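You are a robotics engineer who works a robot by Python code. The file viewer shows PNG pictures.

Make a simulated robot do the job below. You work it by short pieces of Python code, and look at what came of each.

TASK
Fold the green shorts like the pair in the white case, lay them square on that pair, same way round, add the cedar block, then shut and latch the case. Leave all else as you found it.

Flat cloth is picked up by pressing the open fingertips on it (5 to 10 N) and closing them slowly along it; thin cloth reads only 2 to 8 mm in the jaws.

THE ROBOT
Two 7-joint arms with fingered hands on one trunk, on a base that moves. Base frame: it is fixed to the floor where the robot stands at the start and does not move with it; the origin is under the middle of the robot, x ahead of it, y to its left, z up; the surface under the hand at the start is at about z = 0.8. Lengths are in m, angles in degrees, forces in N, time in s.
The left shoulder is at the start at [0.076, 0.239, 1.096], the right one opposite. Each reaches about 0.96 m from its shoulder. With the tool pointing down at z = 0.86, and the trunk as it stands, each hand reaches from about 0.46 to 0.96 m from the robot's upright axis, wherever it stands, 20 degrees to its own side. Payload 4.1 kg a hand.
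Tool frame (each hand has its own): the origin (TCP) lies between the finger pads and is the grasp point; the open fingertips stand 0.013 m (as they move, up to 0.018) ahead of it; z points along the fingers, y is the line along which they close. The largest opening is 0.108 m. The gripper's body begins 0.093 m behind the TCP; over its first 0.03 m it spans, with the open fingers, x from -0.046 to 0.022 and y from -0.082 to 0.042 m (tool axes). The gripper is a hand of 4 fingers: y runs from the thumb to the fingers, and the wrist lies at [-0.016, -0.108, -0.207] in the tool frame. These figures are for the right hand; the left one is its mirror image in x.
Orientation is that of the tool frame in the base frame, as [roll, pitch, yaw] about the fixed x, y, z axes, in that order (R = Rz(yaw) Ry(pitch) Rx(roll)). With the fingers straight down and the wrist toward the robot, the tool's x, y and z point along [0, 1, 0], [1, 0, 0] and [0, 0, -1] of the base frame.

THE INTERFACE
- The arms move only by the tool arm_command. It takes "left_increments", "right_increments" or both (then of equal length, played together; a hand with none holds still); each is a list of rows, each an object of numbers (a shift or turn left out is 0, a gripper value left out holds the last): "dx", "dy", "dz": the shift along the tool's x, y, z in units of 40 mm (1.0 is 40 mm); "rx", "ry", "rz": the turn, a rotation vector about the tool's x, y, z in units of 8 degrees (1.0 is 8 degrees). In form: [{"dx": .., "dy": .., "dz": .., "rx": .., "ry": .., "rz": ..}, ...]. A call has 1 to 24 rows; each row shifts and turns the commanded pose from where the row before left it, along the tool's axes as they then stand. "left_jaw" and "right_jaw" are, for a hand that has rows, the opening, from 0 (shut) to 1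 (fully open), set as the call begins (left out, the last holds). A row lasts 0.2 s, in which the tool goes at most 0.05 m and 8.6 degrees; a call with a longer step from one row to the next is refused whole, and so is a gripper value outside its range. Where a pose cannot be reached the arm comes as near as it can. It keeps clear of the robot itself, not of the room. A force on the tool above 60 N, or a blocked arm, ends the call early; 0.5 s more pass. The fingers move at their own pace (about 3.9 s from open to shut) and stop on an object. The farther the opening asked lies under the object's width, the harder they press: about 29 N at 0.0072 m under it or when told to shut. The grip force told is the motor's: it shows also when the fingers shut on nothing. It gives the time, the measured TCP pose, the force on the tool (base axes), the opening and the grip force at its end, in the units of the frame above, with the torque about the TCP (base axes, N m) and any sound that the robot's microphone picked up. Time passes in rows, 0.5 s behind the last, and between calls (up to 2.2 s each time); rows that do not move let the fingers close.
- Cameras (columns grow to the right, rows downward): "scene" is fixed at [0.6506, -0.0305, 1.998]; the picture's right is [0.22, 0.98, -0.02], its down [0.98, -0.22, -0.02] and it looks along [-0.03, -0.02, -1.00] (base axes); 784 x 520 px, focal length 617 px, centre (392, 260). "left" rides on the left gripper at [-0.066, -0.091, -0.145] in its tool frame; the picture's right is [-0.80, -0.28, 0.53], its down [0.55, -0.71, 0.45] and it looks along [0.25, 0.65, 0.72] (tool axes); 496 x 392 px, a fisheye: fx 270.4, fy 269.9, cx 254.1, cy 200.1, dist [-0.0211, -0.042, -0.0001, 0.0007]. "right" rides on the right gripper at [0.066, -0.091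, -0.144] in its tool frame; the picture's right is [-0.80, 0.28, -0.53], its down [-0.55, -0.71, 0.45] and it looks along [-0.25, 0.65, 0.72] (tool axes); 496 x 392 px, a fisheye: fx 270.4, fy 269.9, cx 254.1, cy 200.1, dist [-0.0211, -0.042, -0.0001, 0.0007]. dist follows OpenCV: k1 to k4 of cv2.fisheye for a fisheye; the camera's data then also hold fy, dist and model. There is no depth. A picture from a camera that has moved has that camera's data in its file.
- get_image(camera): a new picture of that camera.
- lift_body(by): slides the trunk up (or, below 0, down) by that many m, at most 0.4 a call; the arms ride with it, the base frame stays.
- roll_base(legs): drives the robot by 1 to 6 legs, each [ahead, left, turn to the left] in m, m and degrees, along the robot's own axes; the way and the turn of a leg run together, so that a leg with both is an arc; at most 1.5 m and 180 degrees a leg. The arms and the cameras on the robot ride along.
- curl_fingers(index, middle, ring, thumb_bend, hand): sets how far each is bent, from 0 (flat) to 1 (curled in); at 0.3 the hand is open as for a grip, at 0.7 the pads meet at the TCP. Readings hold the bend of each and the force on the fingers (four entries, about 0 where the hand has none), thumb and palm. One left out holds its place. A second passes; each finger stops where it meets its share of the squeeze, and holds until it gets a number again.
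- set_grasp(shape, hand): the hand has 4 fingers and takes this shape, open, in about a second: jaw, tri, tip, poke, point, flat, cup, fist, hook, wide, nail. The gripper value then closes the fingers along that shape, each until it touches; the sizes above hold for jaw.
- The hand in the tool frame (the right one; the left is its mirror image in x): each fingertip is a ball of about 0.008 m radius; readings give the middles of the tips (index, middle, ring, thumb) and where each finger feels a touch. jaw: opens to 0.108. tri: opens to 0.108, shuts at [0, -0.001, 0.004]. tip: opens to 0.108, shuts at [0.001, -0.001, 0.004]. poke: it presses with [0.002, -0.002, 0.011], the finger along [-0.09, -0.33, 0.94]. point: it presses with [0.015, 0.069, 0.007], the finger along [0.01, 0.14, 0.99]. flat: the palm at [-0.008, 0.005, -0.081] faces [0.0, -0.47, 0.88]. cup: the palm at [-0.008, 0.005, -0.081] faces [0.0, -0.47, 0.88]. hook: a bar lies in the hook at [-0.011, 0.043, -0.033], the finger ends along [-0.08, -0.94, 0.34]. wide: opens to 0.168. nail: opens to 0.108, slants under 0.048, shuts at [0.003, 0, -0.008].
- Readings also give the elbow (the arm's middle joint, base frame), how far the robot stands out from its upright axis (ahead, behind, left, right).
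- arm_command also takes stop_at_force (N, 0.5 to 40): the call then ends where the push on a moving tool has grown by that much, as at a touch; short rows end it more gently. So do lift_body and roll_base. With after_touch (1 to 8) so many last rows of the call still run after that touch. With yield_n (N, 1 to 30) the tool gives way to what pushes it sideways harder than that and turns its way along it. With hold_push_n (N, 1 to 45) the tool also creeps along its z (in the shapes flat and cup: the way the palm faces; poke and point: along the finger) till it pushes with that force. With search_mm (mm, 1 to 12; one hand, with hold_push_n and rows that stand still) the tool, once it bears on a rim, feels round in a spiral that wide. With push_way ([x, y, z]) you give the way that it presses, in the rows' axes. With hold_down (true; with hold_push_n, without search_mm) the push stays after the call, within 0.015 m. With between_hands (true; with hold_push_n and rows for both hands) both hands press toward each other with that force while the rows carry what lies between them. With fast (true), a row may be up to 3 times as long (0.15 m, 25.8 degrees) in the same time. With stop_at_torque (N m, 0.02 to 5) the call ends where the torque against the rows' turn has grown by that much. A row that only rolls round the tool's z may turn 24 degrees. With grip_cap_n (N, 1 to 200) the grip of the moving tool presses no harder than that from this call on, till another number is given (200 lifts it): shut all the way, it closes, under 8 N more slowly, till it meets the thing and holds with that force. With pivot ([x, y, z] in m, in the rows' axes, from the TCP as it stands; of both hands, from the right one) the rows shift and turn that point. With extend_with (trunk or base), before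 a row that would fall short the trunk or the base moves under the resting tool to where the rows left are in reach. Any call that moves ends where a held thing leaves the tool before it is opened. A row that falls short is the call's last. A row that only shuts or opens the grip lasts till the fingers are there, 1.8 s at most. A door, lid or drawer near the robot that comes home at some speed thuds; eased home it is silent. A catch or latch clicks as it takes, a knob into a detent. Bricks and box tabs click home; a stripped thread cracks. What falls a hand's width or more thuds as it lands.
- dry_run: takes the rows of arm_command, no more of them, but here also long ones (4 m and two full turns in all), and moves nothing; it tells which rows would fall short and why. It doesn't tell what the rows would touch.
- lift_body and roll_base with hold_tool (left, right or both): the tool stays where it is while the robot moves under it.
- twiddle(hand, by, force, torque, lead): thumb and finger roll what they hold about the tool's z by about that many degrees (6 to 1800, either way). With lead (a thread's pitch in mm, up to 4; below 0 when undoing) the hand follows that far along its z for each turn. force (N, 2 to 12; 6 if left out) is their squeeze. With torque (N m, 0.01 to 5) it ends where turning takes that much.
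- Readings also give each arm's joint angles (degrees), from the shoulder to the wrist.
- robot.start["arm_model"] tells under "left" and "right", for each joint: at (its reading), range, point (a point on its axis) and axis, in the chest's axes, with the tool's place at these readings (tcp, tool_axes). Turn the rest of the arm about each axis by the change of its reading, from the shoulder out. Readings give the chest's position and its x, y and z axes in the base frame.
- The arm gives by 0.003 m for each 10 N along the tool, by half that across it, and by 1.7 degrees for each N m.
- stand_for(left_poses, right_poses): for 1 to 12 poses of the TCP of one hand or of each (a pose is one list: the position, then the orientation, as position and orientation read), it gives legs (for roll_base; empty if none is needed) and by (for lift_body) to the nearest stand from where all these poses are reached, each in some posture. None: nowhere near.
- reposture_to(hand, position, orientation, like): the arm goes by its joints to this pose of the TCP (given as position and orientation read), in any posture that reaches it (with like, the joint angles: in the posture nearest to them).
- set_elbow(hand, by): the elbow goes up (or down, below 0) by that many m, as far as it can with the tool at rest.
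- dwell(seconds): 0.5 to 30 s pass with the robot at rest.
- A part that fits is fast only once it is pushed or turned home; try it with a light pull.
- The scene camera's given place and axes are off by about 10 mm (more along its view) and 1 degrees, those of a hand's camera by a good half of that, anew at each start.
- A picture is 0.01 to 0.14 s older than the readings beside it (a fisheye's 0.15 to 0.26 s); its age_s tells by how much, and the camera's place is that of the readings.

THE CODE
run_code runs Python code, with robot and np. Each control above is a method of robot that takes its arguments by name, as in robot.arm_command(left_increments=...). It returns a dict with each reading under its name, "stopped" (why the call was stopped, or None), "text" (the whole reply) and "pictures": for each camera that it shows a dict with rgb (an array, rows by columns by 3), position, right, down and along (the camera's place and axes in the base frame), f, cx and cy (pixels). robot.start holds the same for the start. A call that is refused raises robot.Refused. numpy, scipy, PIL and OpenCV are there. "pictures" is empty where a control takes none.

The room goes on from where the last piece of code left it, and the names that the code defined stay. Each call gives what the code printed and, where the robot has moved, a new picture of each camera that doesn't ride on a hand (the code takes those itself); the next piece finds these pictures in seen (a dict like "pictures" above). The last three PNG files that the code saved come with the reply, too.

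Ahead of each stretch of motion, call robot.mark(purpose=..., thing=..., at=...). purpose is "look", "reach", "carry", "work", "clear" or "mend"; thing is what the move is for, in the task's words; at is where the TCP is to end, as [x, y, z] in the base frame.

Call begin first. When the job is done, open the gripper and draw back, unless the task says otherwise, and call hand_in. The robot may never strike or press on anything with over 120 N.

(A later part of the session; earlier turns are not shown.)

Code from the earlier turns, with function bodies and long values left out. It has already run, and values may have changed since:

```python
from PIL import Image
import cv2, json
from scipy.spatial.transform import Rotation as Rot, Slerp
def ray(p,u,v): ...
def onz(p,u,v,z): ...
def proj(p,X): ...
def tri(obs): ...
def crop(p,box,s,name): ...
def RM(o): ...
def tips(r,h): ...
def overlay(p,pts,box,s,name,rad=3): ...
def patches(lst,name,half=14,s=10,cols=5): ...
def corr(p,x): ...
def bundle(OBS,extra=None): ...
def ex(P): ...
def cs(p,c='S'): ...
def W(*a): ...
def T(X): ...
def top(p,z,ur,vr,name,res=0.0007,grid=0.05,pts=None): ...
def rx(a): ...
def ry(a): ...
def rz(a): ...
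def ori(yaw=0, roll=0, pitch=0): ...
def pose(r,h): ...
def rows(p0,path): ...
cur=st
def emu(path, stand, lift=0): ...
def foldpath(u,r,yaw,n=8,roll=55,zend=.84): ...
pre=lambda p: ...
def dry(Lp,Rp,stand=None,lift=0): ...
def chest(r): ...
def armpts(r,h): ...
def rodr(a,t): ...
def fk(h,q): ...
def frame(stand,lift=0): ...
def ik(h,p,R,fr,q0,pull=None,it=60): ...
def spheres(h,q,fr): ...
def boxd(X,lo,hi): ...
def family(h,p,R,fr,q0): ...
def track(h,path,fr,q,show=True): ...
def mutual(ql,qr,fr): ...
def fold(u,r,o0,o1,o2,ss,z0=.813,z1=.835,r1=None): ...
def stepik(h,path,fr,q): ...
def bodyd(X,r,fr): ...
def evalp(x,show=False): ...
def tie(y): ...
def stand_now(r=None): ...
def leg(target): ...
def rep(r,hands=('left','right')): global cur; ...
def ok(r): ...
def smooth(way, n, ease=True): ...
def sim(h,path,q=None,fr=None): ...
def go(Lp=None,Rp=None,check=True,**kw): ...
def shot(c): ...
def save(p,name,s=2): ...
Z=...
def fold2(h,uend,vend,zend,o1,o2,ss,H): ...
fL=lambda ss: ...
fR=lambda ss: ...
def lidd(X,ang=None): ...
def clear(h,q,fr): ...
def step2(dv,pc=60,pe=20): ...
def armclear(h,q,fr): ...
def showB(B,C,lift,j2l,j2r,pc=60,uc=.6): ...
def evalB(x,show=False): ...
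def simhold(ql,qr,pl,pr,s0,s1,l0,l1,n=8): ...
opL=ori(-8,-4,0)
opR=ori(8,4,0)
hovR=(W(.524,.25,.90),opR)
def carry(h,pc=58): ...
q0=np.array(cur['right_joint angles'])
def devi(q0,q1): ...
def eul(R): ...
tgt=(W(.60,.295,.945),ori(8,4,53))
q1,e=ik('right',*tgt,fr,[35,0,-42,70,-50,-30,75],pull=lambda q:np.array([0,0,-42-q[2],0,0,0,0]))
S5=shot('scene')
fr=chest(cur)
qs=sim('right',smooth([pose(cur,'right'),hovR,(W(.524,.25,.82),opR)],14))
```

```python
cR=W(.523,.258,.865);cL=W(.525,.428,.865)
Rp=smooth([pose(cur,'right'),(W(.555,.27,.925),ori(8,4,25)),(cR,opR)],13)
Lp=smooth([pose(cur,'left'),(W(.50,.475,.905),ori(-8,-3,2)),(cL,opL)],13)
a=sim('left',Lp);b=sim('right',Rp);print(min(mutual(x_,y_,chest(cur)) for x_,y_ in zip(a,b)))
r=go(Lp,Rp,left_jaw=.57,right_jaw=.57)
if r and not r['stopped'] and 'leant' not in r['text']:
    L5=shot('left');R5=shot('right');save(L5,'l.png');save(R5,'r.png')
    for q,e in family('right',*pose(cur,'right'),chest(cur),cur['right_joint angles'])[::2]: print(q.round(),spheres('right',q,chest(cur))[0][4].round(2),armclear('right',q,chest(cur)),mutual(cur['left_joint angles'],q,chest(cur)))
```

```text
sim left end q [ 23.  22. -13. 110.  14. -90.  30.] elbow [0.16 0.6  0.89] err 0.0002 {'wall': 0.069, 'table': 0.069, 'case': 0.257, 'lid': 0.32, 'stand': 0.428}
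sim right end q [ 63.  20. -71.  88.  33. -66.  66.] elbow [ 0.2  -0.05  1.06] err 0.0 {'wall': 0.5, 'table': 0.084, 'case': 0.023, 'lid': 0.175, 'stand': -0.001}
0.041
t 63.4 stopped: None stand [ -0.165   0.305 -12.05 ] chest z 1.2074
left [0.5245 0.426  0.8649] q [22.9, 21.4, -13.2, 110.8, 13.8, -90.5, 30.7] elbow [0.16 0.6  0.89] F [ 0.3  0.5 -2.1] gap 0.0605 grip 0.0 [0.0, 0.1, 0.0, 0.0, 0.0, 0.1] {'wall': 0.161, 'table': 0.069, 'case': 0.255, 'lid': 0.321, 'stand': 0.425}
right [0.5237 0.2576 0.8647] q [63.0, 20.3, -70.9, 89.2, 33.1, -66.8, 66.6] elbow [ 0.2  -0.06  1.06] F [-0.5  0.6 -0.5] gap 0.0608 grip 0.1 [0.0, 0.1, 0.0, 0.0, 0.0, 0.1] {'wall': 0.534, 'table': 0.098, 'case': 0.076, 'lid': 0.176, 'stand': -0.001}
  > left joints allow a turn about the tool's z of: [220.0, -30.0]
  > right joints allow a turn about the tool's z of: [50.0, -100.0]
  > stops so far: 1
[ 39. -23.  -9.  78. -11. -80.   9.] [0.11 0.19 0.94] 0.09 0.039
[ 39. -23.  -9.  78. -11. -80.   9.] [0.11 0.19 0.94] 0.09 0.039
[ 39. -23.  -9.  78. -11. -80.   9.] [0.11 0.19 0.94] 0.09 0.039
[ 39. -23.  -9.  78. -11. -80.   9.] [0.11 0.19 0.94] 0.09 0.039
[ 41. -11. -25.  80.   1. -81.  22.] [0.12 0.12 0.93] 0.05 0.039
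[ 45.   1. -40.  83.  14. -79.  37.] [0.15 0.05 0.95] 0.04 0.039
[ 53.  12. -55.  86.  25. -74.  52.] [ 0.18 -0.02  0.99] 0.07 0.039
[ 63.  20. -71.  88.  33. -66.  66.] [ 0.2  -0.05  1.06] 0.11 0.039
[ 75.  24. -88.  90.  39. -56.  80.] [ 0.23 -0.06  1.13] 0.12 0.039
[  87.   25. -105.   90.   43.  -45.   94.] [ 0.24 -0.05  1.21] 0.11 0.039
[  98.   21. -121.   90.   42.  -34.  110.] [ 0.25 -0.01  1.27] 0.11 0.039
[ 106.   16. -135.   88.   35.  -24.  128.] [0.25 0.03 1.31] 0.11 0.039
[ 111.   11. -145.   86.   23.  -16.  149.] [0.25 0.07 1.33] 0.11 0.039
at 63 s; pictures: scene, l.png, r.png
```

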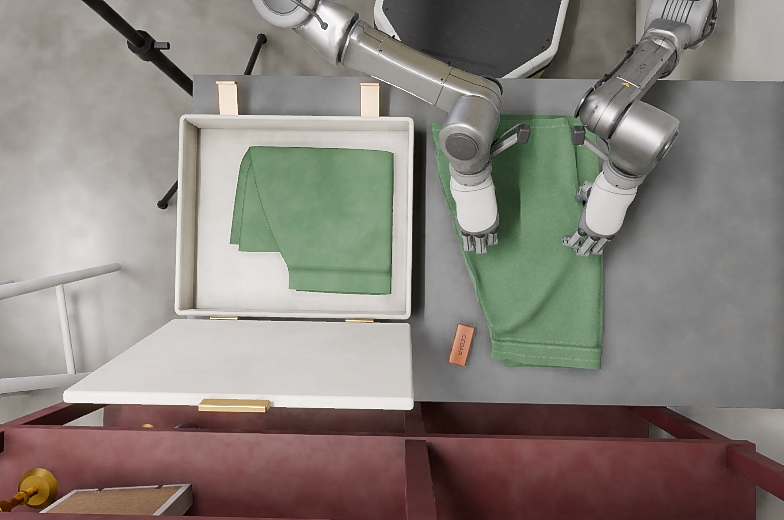

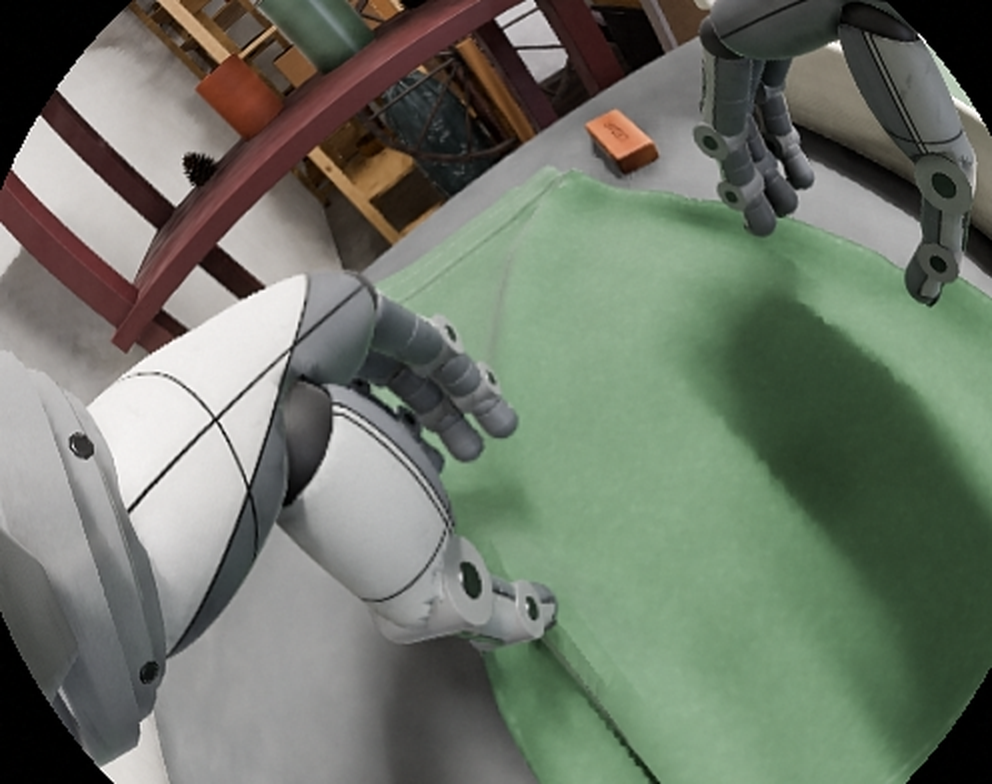

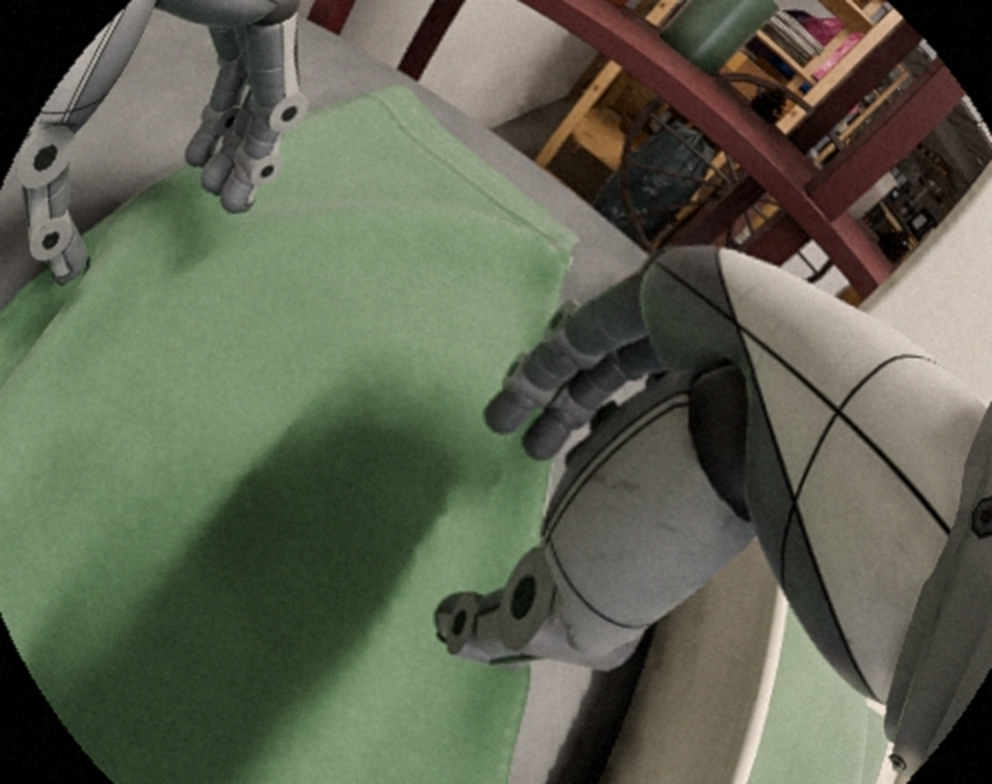

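```python
opL=ori(-8,-3.5,.8);opR=ori(8,3.5,.8)
Rp=smooth([pose(cur,'right'),(W(.523,.258,.826),opR)],4);Lp=smooth([pose(cur,'left'),(W(.525,.426,.826),opL)],4)
r=go(Lp,Rp)
robot.mark(purpose='work',thing='green shorts (pinch up the cross-fold line)',at=W(.524,.258,.817).tolist())
r=robot.arm_command(left_increments=Z(5),right_increments=Z(5),hold_push_n=9);rep(r);print(T(tips(cur,'left')),T(tips(cur,'right')))
if not r['stopped']:
    rep(robot.arm_command(left_increments=Z(13),right_increments=Z(13),left_jaw=0,right_jaw=0,hold_push_n=9));print(T(tips(cur,'left')),T(tips(cur,'right')))
L5=shot('left');R5=shot('right');save(L5,'l.png');save(R5,'r.png');S5=shot('scene');top(S5,.81,(.28,.85),(.1,.6),'a.png',res=.0006,grid=.05);
```

```text
t 64.7 stopped: None stand [ -0.165   0.305 -12.05 ] chest z 1.2074
left [0.525  0.4262 0.826 ] q [19.9, 20.5, -14.5, 107.7, 11.4, -83.9, 30.2] elbow [0.14 0.6  0.88] F [ 1.9 -0.1 -1.7] gap 0.0605 grip 0.1 [0.0, 0.1, 0.0, 0.0, 0.0, 0.0] {'wall': 0.16, 'table': 0.06, 'case': 0.239, 'lid': 0.317, 'stand': 0.439}
right [0.5238 0.2576 0.8257] q [60.2, 18.5, -72.5, 85.5, 29.3, -63.6, 66.6] elbow [ 0.19 -0.05  1.04] F [-0.7  0.8 -0.3] gap 0.0608 grip 0.1 [0.0, 0.0, 0.0, 0.0, 0.0, 0.2] {'wall': 0.532, 'table': 0.06, 'case': 0.067, 'lid': 0.172, 'stand': 0.004}
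  > left joints allow a turn about the tool's z of: [220.0, -30.0]
  > right joints allow a turn about the tool's z of: [50.0, -100.0]
  > stops so far: 1
t 66.3 stopped: None stand [ -0.165   0.305 -12.05 ] chest z 1.2076
left [0.5252 0.4253 0.8161] q [19.6, 20.2, -14.9, 106.1, 10.9, -82.4, 30.1] elbow [0.14 0.6  0.88] F [ 2.2  2.9 10.3] gap 0.0621 grip 0.0 [0.0, 0.0, 0.0, 0.0, 0.1, 0.1] {'wall': 0.162, 'table': 0.051, 'case': 0.235, 'lid': 0.316, 'stand': 0.442}
right [0.5239 0.258  0.8161] q [59.6, 17.7, -72.9, 83.8, 28.6, -62.4, 66.2] elbow [ 0.19 -0.04  1.03] F [-1.3 -1.5  8.7] gap 0.0611 grip 0.1 [0.0, 0.0, 0.0, 0.1, 0.0, 0.1] {'wall': 0.531, 'table': 0.051, 'case': 0.064, 'lid': 0.173, 'stand': 0.005}
  > left joints allow a turn about the tool's z of: [220.0, -30.0]
  > right joints allow a turn about the tool's z of: [50.0, -90.0]
  > stops so far: 1
[[0.5618 0.4114 0.8136]
 [0.5644 0.4301 0.8125]
 [0.5682 0.4471 0.8146]
 [0.4872 0.4344 0.812 ]] [[0.5605 0.2711 0.8136]
 [0.5632 0.2533 0.8119]
 [0.5659 0.2361 0.814 ]
 [0.4857 0.2488 0.8121]]
t 72.5 stopped: None stand [ -0.165   0.305 -12.05 ] chest z 1.2075
left [0.5249 0.4244 0.8158] q [19.5, 20.1, -14.9, 106.1, 10.9, -82.0, 30.1] elbow [0.14 0.6  0.88] F [-1.6  0.   8.9] gap 0.001 grip 28.5 [0.0, 0.0, 0.1, 0.0, 0.0, 0.0] {'wall': 0.162, 'table': 0.05, 'case': 0.235, 'lid': 0.316, 'stand': 0.442}
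right [0.5233 0.2602 0.8166] q [59.5, 17.6, -72.8, 83.8, 28.5, -62.4, 66.3] elbow [ 0.19 -0.04  1.03] F [-1.9  2.4  8.8] gap 0.0 grip 28.9 [0.1, 0.1, 0.0, 0.1, 0.0, 0.0] {'wall': 0.53, 'table': 0.051, 'case': 0.065, 'lid': 0.174, 'stand': 0.006}
  > left joints allow a turn about the tool's z of: [220.0, -30.0]
  > right joints allow a turn about the tool's z of: [50.0, -90.0]
  > stops so far: 1
[[0.5227 0.4161 0.8136]
 [0.5257 0.4375 0.8121]
 [0.5284 0.4527 0.8142]
 [0.506  0.4283 0.8137]] [[0.5225 0.2693 0.8125]
 [0.5269 0.25   0.8118]
 [0.5267 0.2336 0.814 ]
 [0.506  0.2564 0.8131]]
at 73 s; pictures: scene, l.png, r.png, a.png
```

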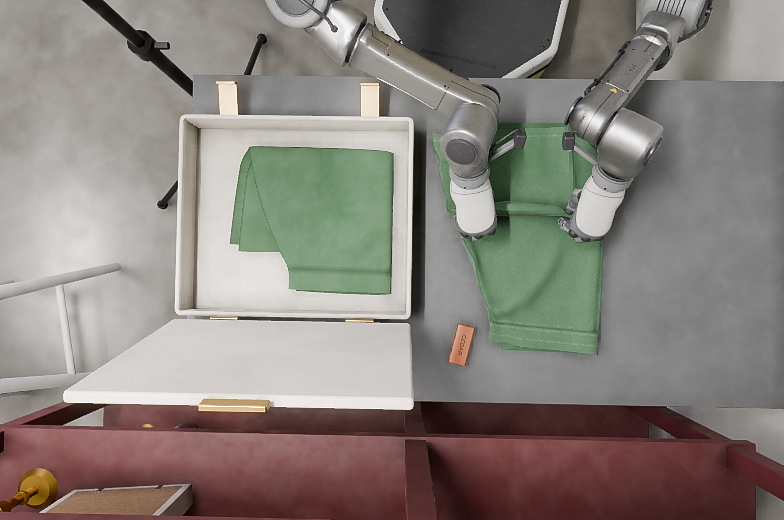

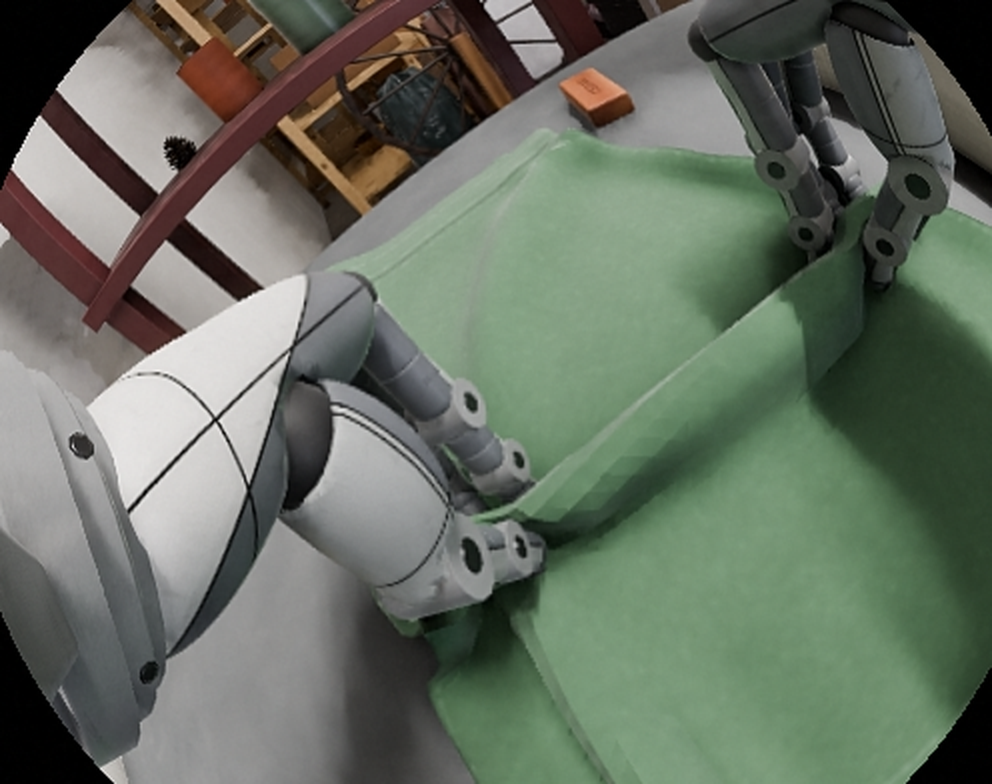

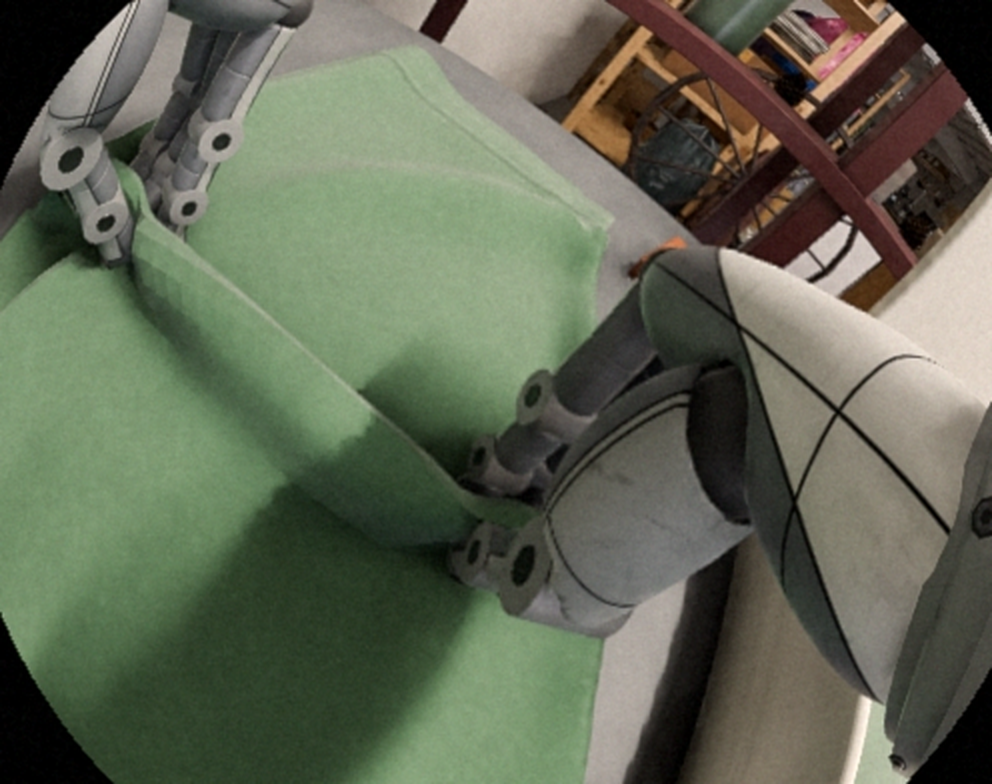

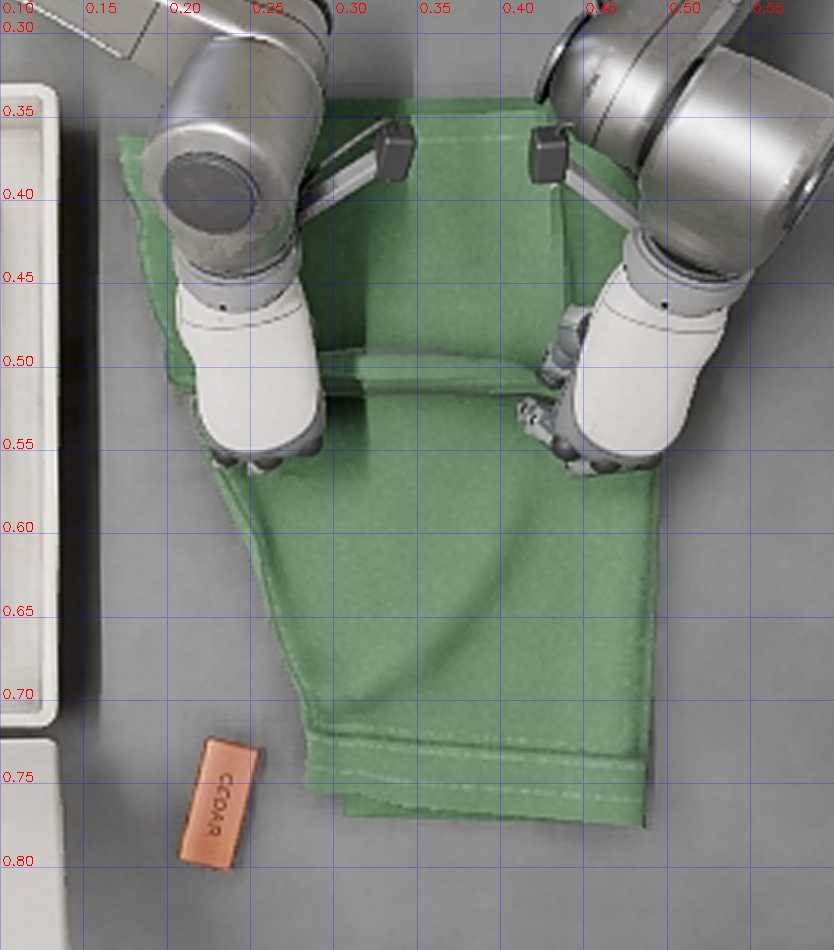

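```python
vL=T(cur['left_position'])[1];vR=T(cur['right_position'])[1];DV=vL-vR;print(DV)
def both(way,n,ease=True):
    # way: (u, v of right hand, z, pitch)
    Lp=smooth([pose(cur,'left')]+[(W(u+.0016,v+DV,z),ori(-8,-3.5,p)) for u,v,z,p in way],n,ease)
    Rp=smooth([pose(cur,'right')]+[(W(u,v,z),ori(8,3.5,p)) for u,v,z,p in way],n,ease)
    return Lp,Rp
Lp,Rp=both([(.525,vR,.87,4),(.545,vR,1.0,27)],12)
a=sim('left',Lp);b=sim('right',Rp);print(min(mutual(x_,y_,chest(cur)) for x_,y_ in zip(a,b)))
robot.mark(purpose='work',thing='green shorts (fold across by lifting the fold line)',at=W(.6,vR,1.17).tolist())
r=go(Lp,Rp)
L5=shot('left');R5=shot('right');save(L5,'l.png');save(R5,'r.png')
```

```text
0.1641844436550307
sim left end q [ 23.  22. -12. 122.   1. -79.  33.] elbow [0.16 0.61 0.89] err 0.0002 {'wall': 0.156, 'table': 0.056, 'case': 0.237, 'lid': 0.315, 'stand': 0.404}
sim right end q [ 62.  23. -67. 100.   7. -67.  76.] elbow [ 0.19 -0.08  1.06] err 0.0002 {'wall': 0.53, 'table': 0.057, 'case': 0.068, 'lid': 0.173, 'stand': -0.006}
0.034
t 75.4 stopped: None stand [ -0.165   0.305 -12.05 ] chest z 1.2074
left [0.5467 0.4247 0.9946] q [22.3, 21.4, -12.2, 122.7, -0.4, -79.0, 32.3] elbow [0.16 0.6  0.89] F [ 3.  -0.1 -3. ] gap 0.0 grip 29.4 [0.1, 0.1, 0.0, 0.1, 0.1, 0.0] {'wall': 0.158, 'table': 0.07, 'case': 0.296, 'lid': 0.342, 'stand': 0.404}
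right [0.5451 0.258  0.9952] q [61.4, 23.9, -67.0, 101.1, 5.7, -67.3, 76.0] elbow [ 0.19 -0.08  1.06] F [ 0.2  0.9 -2. ] gap 0.0 grip 28.6 [0.0, 0.0, 0.0, 0.0, 0.1, 0.1] {'wall': 0.535, 'table': 0.193, 'case': 0.141, 'lid': 0.207, 'stand': -0.006}
  > left joints allow a turn about the tool's z of: [260.0, -30.0]
  > right joints allow a turn about the tool's z of: [60.0, -200.0]
  > stops so far: 1
at 76 s; pictures: scene, l.png, r.png
```

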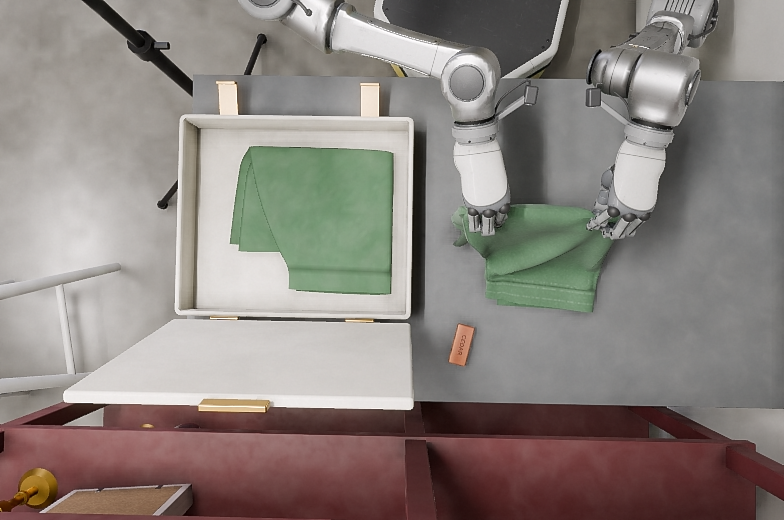

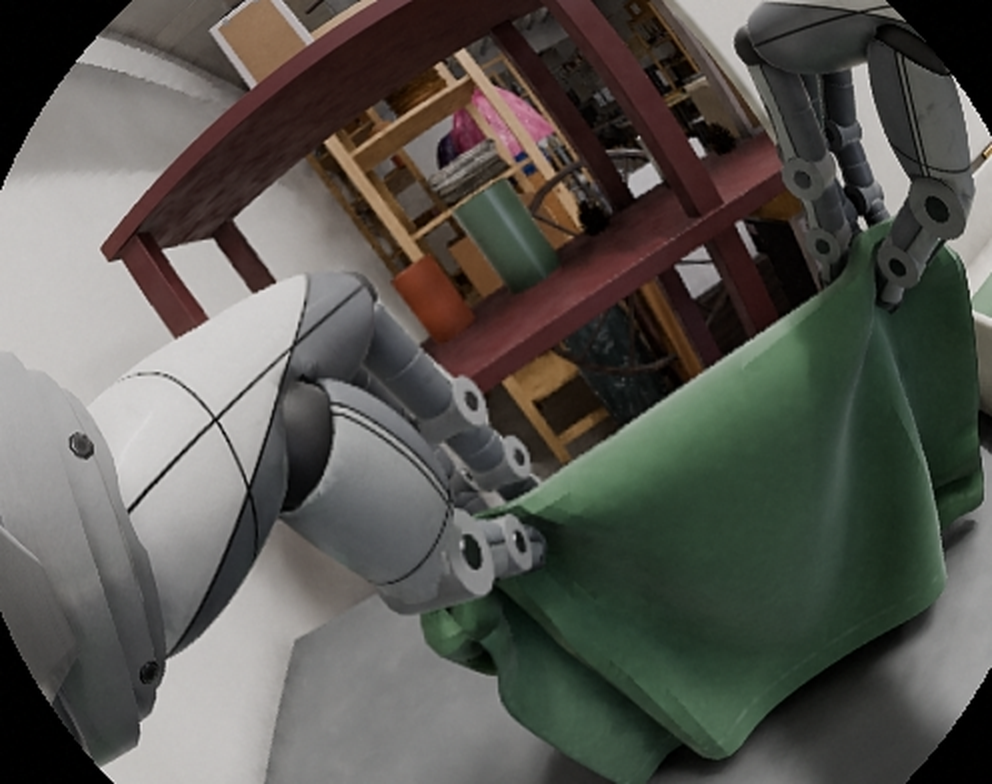

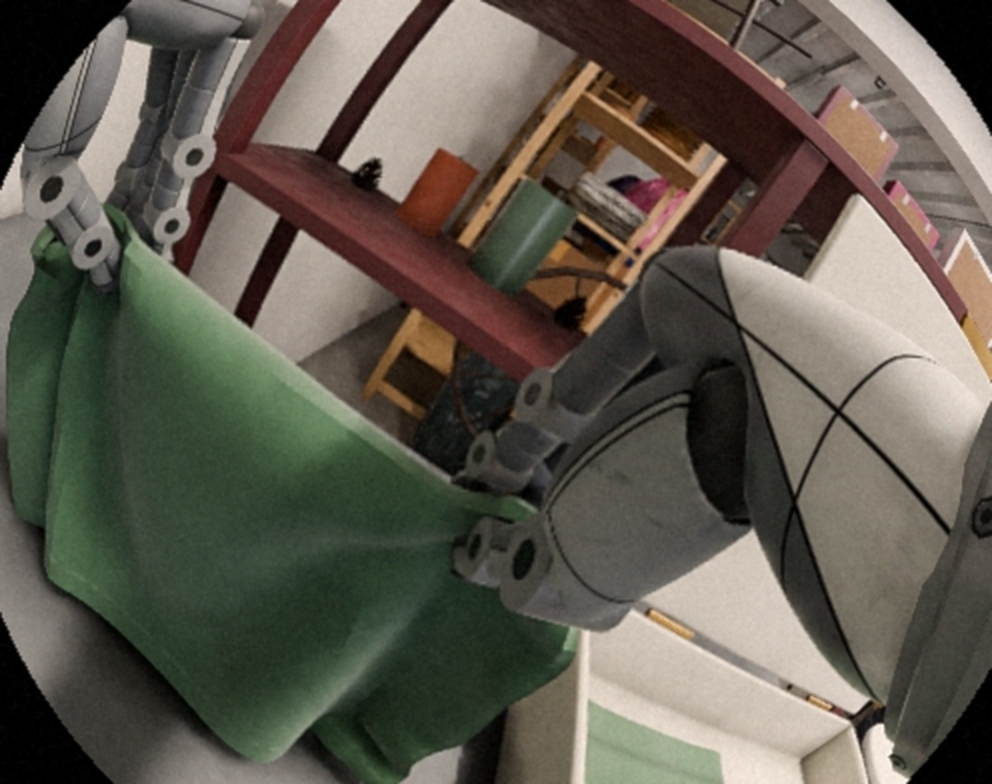

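```python
def sideview(p,r,h,x0,name,res=.0003):
    P0,Q=pose(r,h);ys=np.arange(-.13,.08,res);zs=np.arange(-.17,.05,res);Zz,Yy=np.meshgrid(zs,ys,indexing='ij')
    X=P0+np.stack([np.full(Zz.size,x0),Yy.ravel(),Zz.ravel()],1)@Q.T;q=proj(p,X).astype(np.float32)
    im=cv2.remap(p['rgb'],q[:,0].reshape(Zz.shape),q[:,1].reshape(Zz.shape),cv2.INTER_CUBIC)
    for y in np.arange(-.12,.08,.02): c=int((y+.13)/res);cv2.line(im,(c,0),(c,im.shape[0]),(0,0,255),1);cv2.putText(im,f'{y:.2f}',(c+2,12),0,.45,(255,0,0),1)
    for z in np.arange(-.16,.05,.02): c=int((z+.17)/res);cv2.line(im,(0,c),(im.shape[1],c),(0,0,255),1);cv2.putText(im,f'{z:.2f}',(2,c-2),0,.45,(255,0,0),1)
    return im
Image.fromarray(np.hstack([sideview(L5,cur,'right',0,None),sideview(R5,cur,'left',0,None)])).save('a.png')
print(cur['left_fingertips'],cur['right_fingertips'])
Lp,Rp=both([(.575,vR-.005,1.09,45),(.60,vR-.03,1.165,56)],10)
a=sim('left',Lp);b=sim('right',Rp)
fr=chest(cur)
for q,e in family('right',*Rp[-1],fr,b[-1])[::2]: print(q.round(),spheres('right',q,fr)[0][4].round(2),armclear('right',q,fr),clear('right',q,fr)['stand'],mutual(a[-1],q,fr))
```

```text
[[-0.0071, -0.0004, 0.0046], [0.0139, 0.0003, 0.0041], [0.0285, -0.0006, -0.0003], [-0.0003, -0.0168, 0.0024]] [[0.0096, 0.0007, 0.0036], [-0.0108, 0.0033, 0.0055], [-0.0269, -0.0004, 0.001], [0.0001, -0.0165, 0.003]]
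sim left end q [ 32.  18. -11. 117. -16. -60.  35.] elbow [0.21 0.56 0.92] err 0.0002 {'wall': 0.158, 'table': 0.063, 'case': 0.299, 'lid': 0.319, 'stand': 0.362}
sim right end q [ 64.  25. -60.  95. -19. -55.  85.] elbow [ 0.2  -0.09  1.08] err 0.0002 {'wall': 0.535, 'table': 0.193, 'case': 0.142, 'lid': 0.194, 'stand': -0.011}
[ 44. -23.  -7.  95. -18. -44.   8.] [0.13 0.19 0.96] 0.1 0.023 0.038
[ 44. -23.  -7.  95. -18. -44.   8.] [0.13 0.19 0.96] 0.1 0.023 0.038
[ 44. -23.  -7.  95. -18. -44.   8.] [0.13 0.19 0.96] 0.1 0.023 0.038
[ 44. -23.  -7.  95. -18. -44.   8.] [0.13 0.19 0.96] 0.1 0.023 0.038
[ 45. -11. -19.  94. -19. -46.  26.] [0.14 0.12 0.95] 0.08 0.023 0.038
[ 48.   2. -32.  94. -21. -49.  46.] [0.16 0.04 0.97] 0.08 0.023 0.038
[ 55.  15. -45.  95. -20. -52.  66.] [ 0.18 -0.04  1.01] 0.1 0.01 0.038
[ 64.  25. -60.  95. -19. -55.  85.] [ 0.2  -0.09  1.08] 0.14 -0.011 0.038
[ 76.  33. -76.  96. -17. -58. 102.] [ 0.21 -0.11  1.16] 0.2 -0.051 0.038
[ 88.  36. -93.  97. -15. -61. 119.] [ 0.22 -0.11  1.24] 0.2 -0.058 0.038
[ 102.   36. -111.   97.  -12.  -63.  136.] [ 0.22 -0.09  1.32] 0.21 -0.058 0.038
[ 114.   31. -128.   98.   -9.  -64.  153.] [ 0.21 -0.04  1.39] 0.22 -0.058 0.038
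[ 125.   23. -144.   98.   -5.  -64.  171.] [0.2  0.03 1.44] 0.24 -0.022 0.038
[ 126.   22. -145.   98.   -5.  -64.  172.] [0.2  0.04 1.44] 0.24 -0.016 0.038
[ 126.   22. -145.   98.   -5.  -64.  172.] [0.2  0.04 1.44] 0.24 -0.016 0.038
at 76 s; pictures: a.png
```

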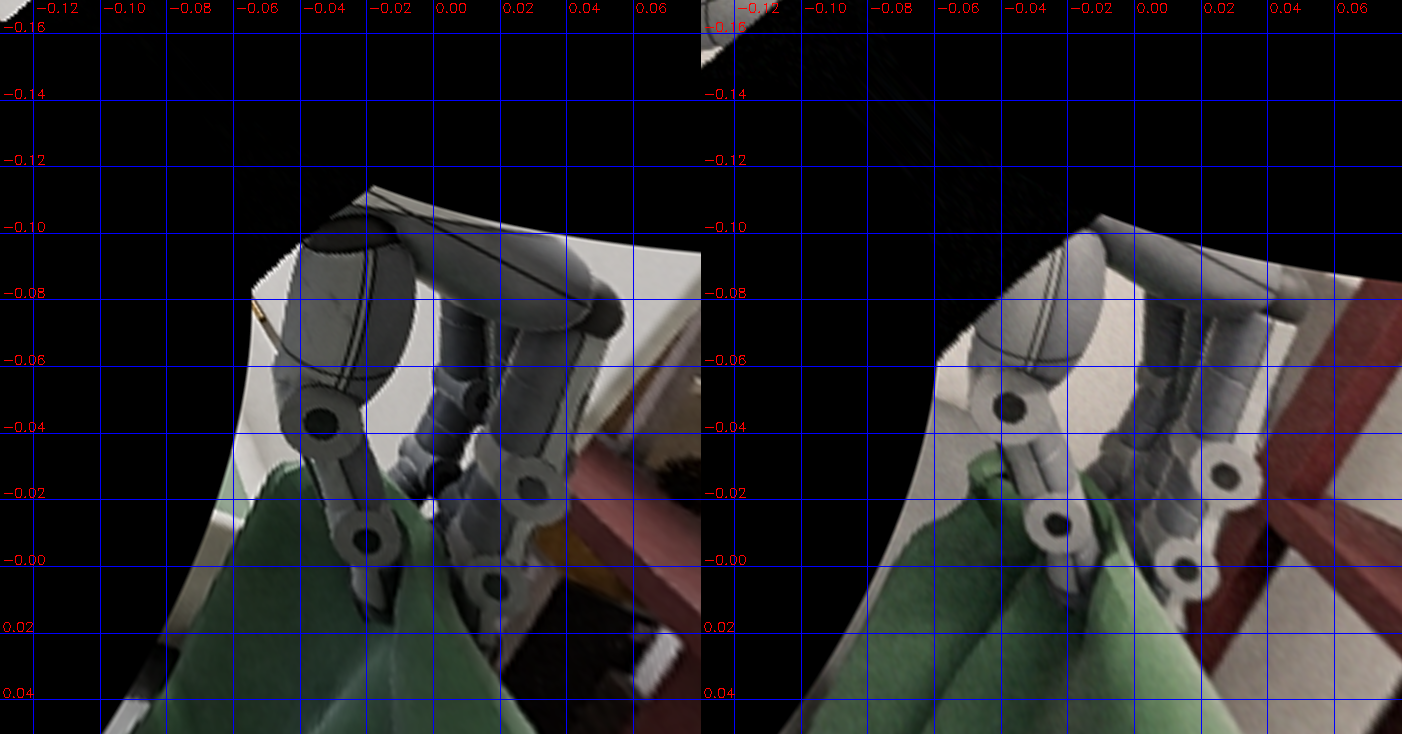

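```python
fr=chest(cur)
for q,e in family('right',*pose(cur,'right'),fr,cur['right_joint angles']):
    if -20<q[1]<20 and q[0]<70: print(q.round(),spheres('right',q,fr)[0][4].round(3),armclear('right',q,fr))
robot.mark(purpose='carry',thing='green shorts (onto the pair in the white case)',at=W(.425,-.128,.865).tolist())
r=robot.set_elbow(hand='right',by=-.135);rep(r)
VR=-.128
Lp,Rp=both([(.57,vR-.002,1.09,44),(.595,vR-.05,1.16,55),(.615,.05,1.168,58),(.635,VR+.02,1.165,58),(.64,VR,1.15,58)],24)
a=sim('left',Lp);b=sim('right',Rp);print(min(mutual(x_,y_,chest(cur)) for x_,y_ in zip(a,b)));print(dry(Lp,Rp))
```

```text
[ 35. -20. -18.  94. -15. -68.  13.] [0.094 0.17  0.924] 0.1
[ 37. -13. -25.  95. -12. -69.  22.] [0.106 0.127 0.92 ] 0.08
[ 40.  -5. -32.  96.  -8. -70.  31.] [0.12  0.083 0.925] 0.06
[ 43.   2. -38.  97.  -5. -70.  40.] [0.136 0.041 0.938] 0.06
[ 46.   8. -45.  98.  -2. -70.  49.] [0.151 0.002 0.958] 0.07
[ 51.  14. -52.  99.   1. -69.  58.] [ 0.166 -0.032  0.986] 0.08
[ 56.  19. -59.  99.   4. -68.  67.] [ 0.181 -0.059  1.02 ] 0.1
t 77.4 stopped: None stand [ -0.165   0.305 -12.05 ] chest z 1.2079
left [0.5471 0.425  0.9951] q [22.4, 21.4, -12.2, 122.5, -0.4, -78.9, 32.3] elbow [0.16 0.6  0.89] F [ 1.4 -0.4 -4.1] gap 0.0 grip 29.4 [0.1, 0.0, 0.0, 0.1, 0.0, 0.0] {'wall': 0.158, 'table': 0.071, 'case': 0.296, 'lid': 0.341, 'stand': 0.404}
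right [0.5451 0.2584 0.995 ] q [39.9, -3.8, -33.1, 97.1, -7.6, -70.3, 32.8] elbow [0.12 0.07 0.93] F [ 0.5  1.2 -0.8] gap 0.0 grip 28.9 [0.1, 0.0, 0.0, 0.1, 0.1, 0.0] {'wall': 0.536, 'table': 0.122, 'case': 0.092, 'lid': 0.207, 'stand': 0.024}
  > stops so far: 1
sim left end q [ 58. -10. -24.  61. -58. -51.  71.] elbow [0.24 0.32 1.02] err 0.0001 {'wall': 0.158, 'table': 0.064, 'case': 0.126, 'lid': 0.14, 'stand': 0.08}
sim right end q [ 45.  37. -21.  85.  25. -20.  28.] elbow [ 0.1  -0.18  1.02] err 0.0002 {'wall': 0.534, 'table': 0.122, 'case': 0.091, 'lid': 0.142, 'stand': -0.012}
0.037
{'every': ''}
at 78 s; pictures: scene
```

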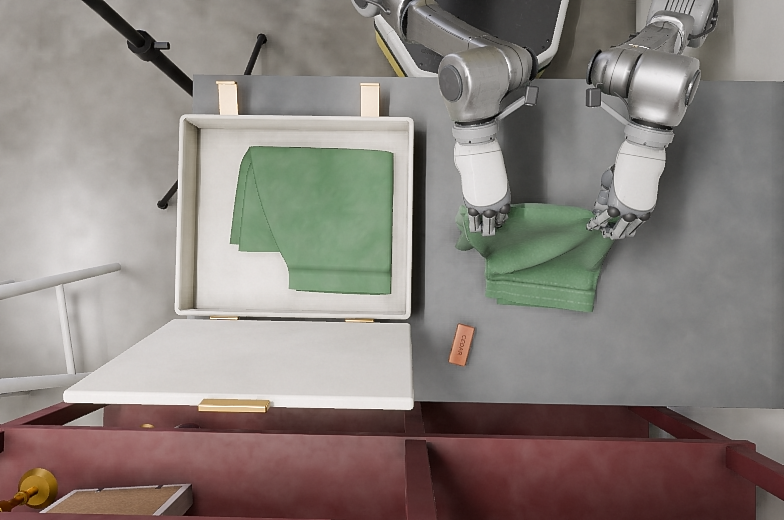

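```python
fr=chest(cur)
for q in b[12::3]+[b[-1]]:
    X,r_=spheres('right',q,fr);d=boxd(X,(-.1,-.7,1.21),(.34,-.02,2))-r_
    print([(i,X[i].round(2).tolist(),round(d[i],3)) for i in np.argsort(d)[:3]],'pole',(np.hypot(X[:,0]-.23,X[:,1]+.35)-r_-.02).min().round(3))
```

```text
[(np.int64(1), [-0.06, 0.03, 1.15], np.float64(0.022)), (np.int64(0), [-0.13, 0.06, 1.21], np.float64(0.024)), (np.int64(12), [0.38, 0.06, 1.19], np.float64(0.033))] pole 0.217
[(np.int64(12), [0.39, -0.03, 1.18], np.float64(0.001)), (np.int64(1), [-0.07, 0.02, 1.15], np.float64(0.01)), (np.int64(0), [-0.13, 0.06, 1.21], np.float64(0.024))] pole 0.167
[(np.int64(1), [-0.07, 0.01, 1.16], np.float64(-0.002)), (np.int64(12), [0.4, -0.11, 1.18], np.float64(0.009)), (np.int64(0), [-0.13, 0.06, 1.21], np.float64(0.024))] pole 0.133
[(np.int64(1), [-0.07, -0.0, 1.17], np.float64(-0.01)), (np.int64(12), [0.41, -0.16, 1.18], np.float64(0.017)), (np.int64(0), [-0.13, 0.06, 1.21], np.float64(0.024))] pole 0.118
[(np.int64(1), [-0.07, -0.0, 1.17], np.float64(-0.012)), (np.int64(0), [-0.13, 0.06, 1.21], np.float64(0.024)), (np.int64(12), [0.41, -0.18, 1.16], np.float64(0.029))] pole 0.11
at 78 s; pictures: none, as the robot has not moved
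```

```python
r=go(Lp,Rp)
L6=shot('left');R6=shot('right');save(L6,'l.png');save(R6,'r.png')
```

```text
t 84.0 stopped: None stand [ -0.165   0.305 -12.05 ] chest z 1.2078
left [0.6421 0.036  1.1491] q [64.4, 3.4, -47.1, 65.4, -39.4, -63.9, 82.6] elbow [0.29 0.38 1.05] F [ 3.4 -0.6 -3.4] gap 0.0 grip 28.5 [0.0, 0.0, 0.0, 0.0, 0.0, 0.1] {'wall': 0.284, 'table': 0.183, 'case': 0.153, 'lid': 0.144, 'stand': 0.077}
right [ 0.6377 -0.1283  1.152 ] q [46.8, 44.1, -31.3, 83.4, 5.3, -14.6, 55.8] elbow [ 0.09 -0.21  1.05] F [ 1.7  1.1 -1.8] gap 0.0 grip 28.8 [0.1, 0.0, 0.0, 0.1, 0.0, 0.0] {'wall': 0.745, 'table': 0.221, 'case': 0.164, 'lid': 0.149, 'stand': -0.021}
  > left joints allow a turn about the tool's z of: [100.0, -50.0]
  > right joints allow a turn about the tool's z of: [40.0, -310.0]
  > stops so far: 1
at 84 s; pictures: scene, l.png, r.png
```

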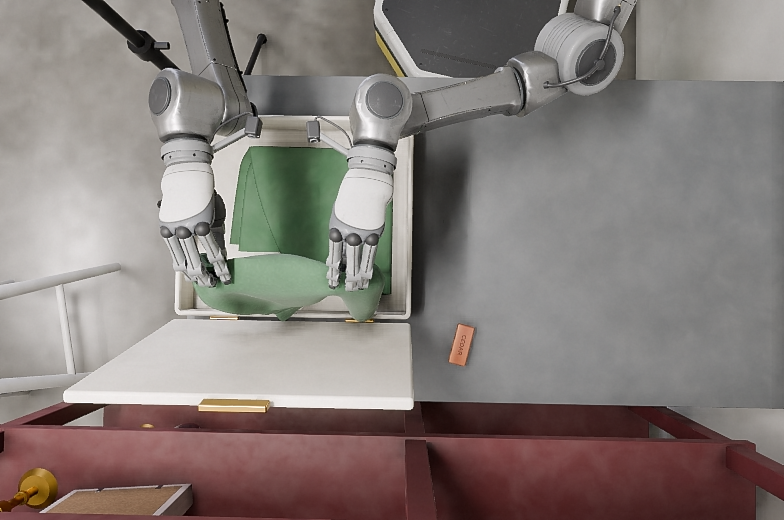

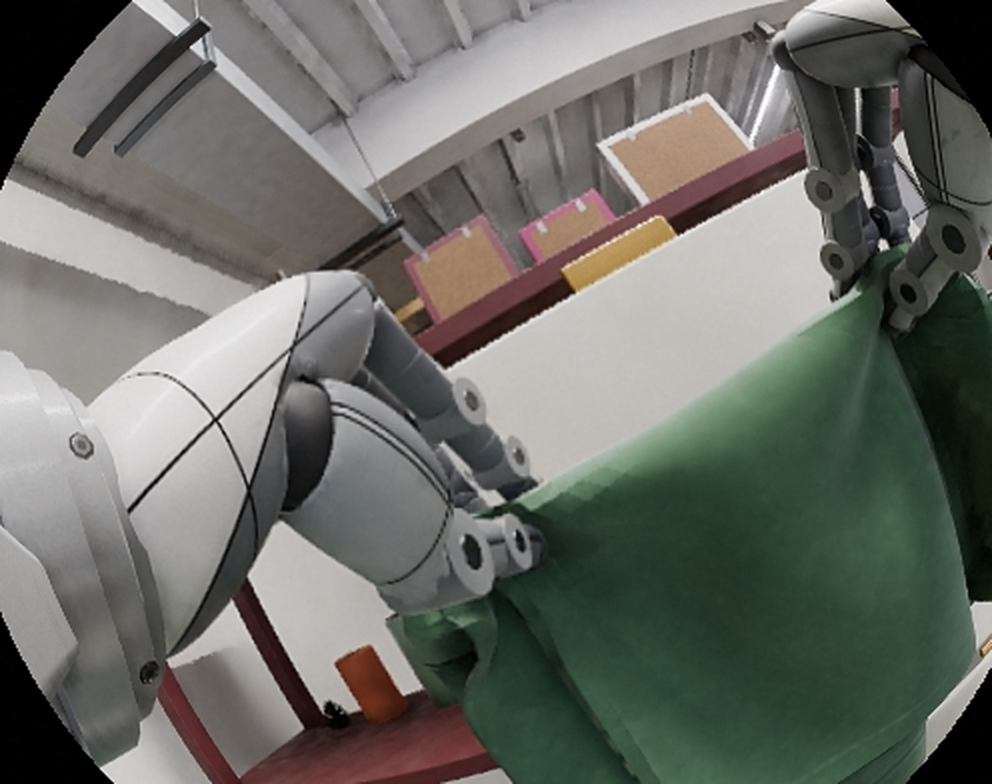

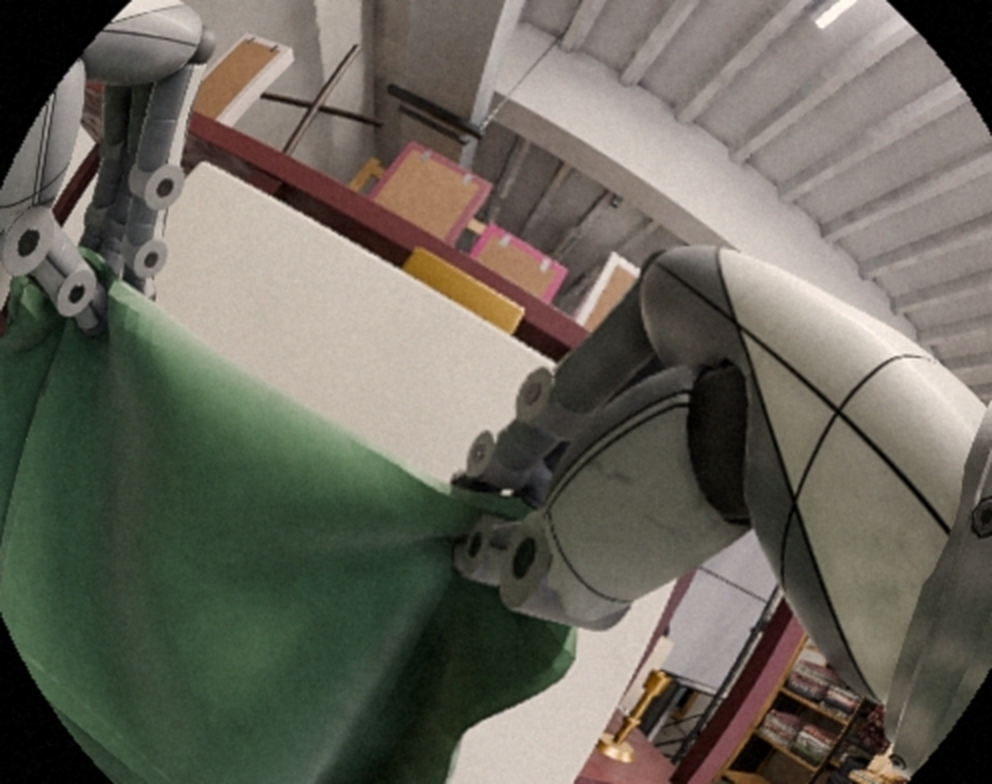

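```python
Lp,Rp=both([(.622,VR,1.13,58),(.618,VR,1.085,57),(.596,VR,1.035,55),(.565,VR,.99,50)],14)
a=sim('left',Lp);b=sim('right',Rp)
X,r_=spheres('right',b[-1],chest(cur));print('pole',(np.hypot(X[:,0]-.23,X[:,1]+.35)-r_-.02).min())
r=go(Lp,Rp)
L7=shot('left');R7=shot('right');save(L7,'l.png');save(R7,'r.png');S7=shot('scene');top(S7,.825,(.33,.73),(-.3,.15),'a.png',res=.0005,grid=.02);
```

```text
sim left end q [ 50.   1. -54.  70. -44. -68.  87.] elbow [0.24 0.4  0.97] err 0.0002 {'wall': 0.282, 'table': 0.101, 'case': 0.042, 'lid': 0.145, 'stand': 0.078}
sim right end q [ 30.  43. -30.  89.   0. -12.  54.] elbow [ 0.01 -0.22  0.98] err 0.0002 {'wall': 0.745, 'table': 0.135, 'case': 0.059, 'lid': 0.149, 'stand': -0.019}
pole 0.104333228930202
t 88.8 stopped: None stand [ -0.165   0.305 -12.05 ] chest z 1.2071
left [0.5656 0.0361 0.9897] q [49.5, 0.9, -54.1, 70.9, -44.6, -68.5, 86.9] elbow [0.24 0.4  0.97] F [ 2.7 -0.9 -3.3] gap 0.0 grip 29.4 [0.0, 0.0, 0.0, 0.0, 0.0, 0.0] {'wall': 0.282, 'table': 0.1, 'case': 0.043, 'lid': 0.184, 'stand': 0.147}
right [ 0.5647 -0.1286  0.9901] q [29.7, 43.3, -29.8, 90.1, 1.6, -12.4, 53.3] elbow [ 0.01 -0.21  0.98] F [-0.2 -0.2 -1.6] gap 0.0 grip 29.1 [0.0, 0.1, 0.1, 0.0, 0.1, 0.1] {'wall': 0.745, 'table': 0.137, 'case': 0.062, 'lid': 0.185, 'stand': 0.001}
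  > left joints allow a turn about the tool's z of: [130.0, -40.0]
  > right joints allow a turn about the tool's z of: [40.0, -300.0]
  > stops so far: 1
at 89 s; pictures: scene, l.png, r.png, a.png
```

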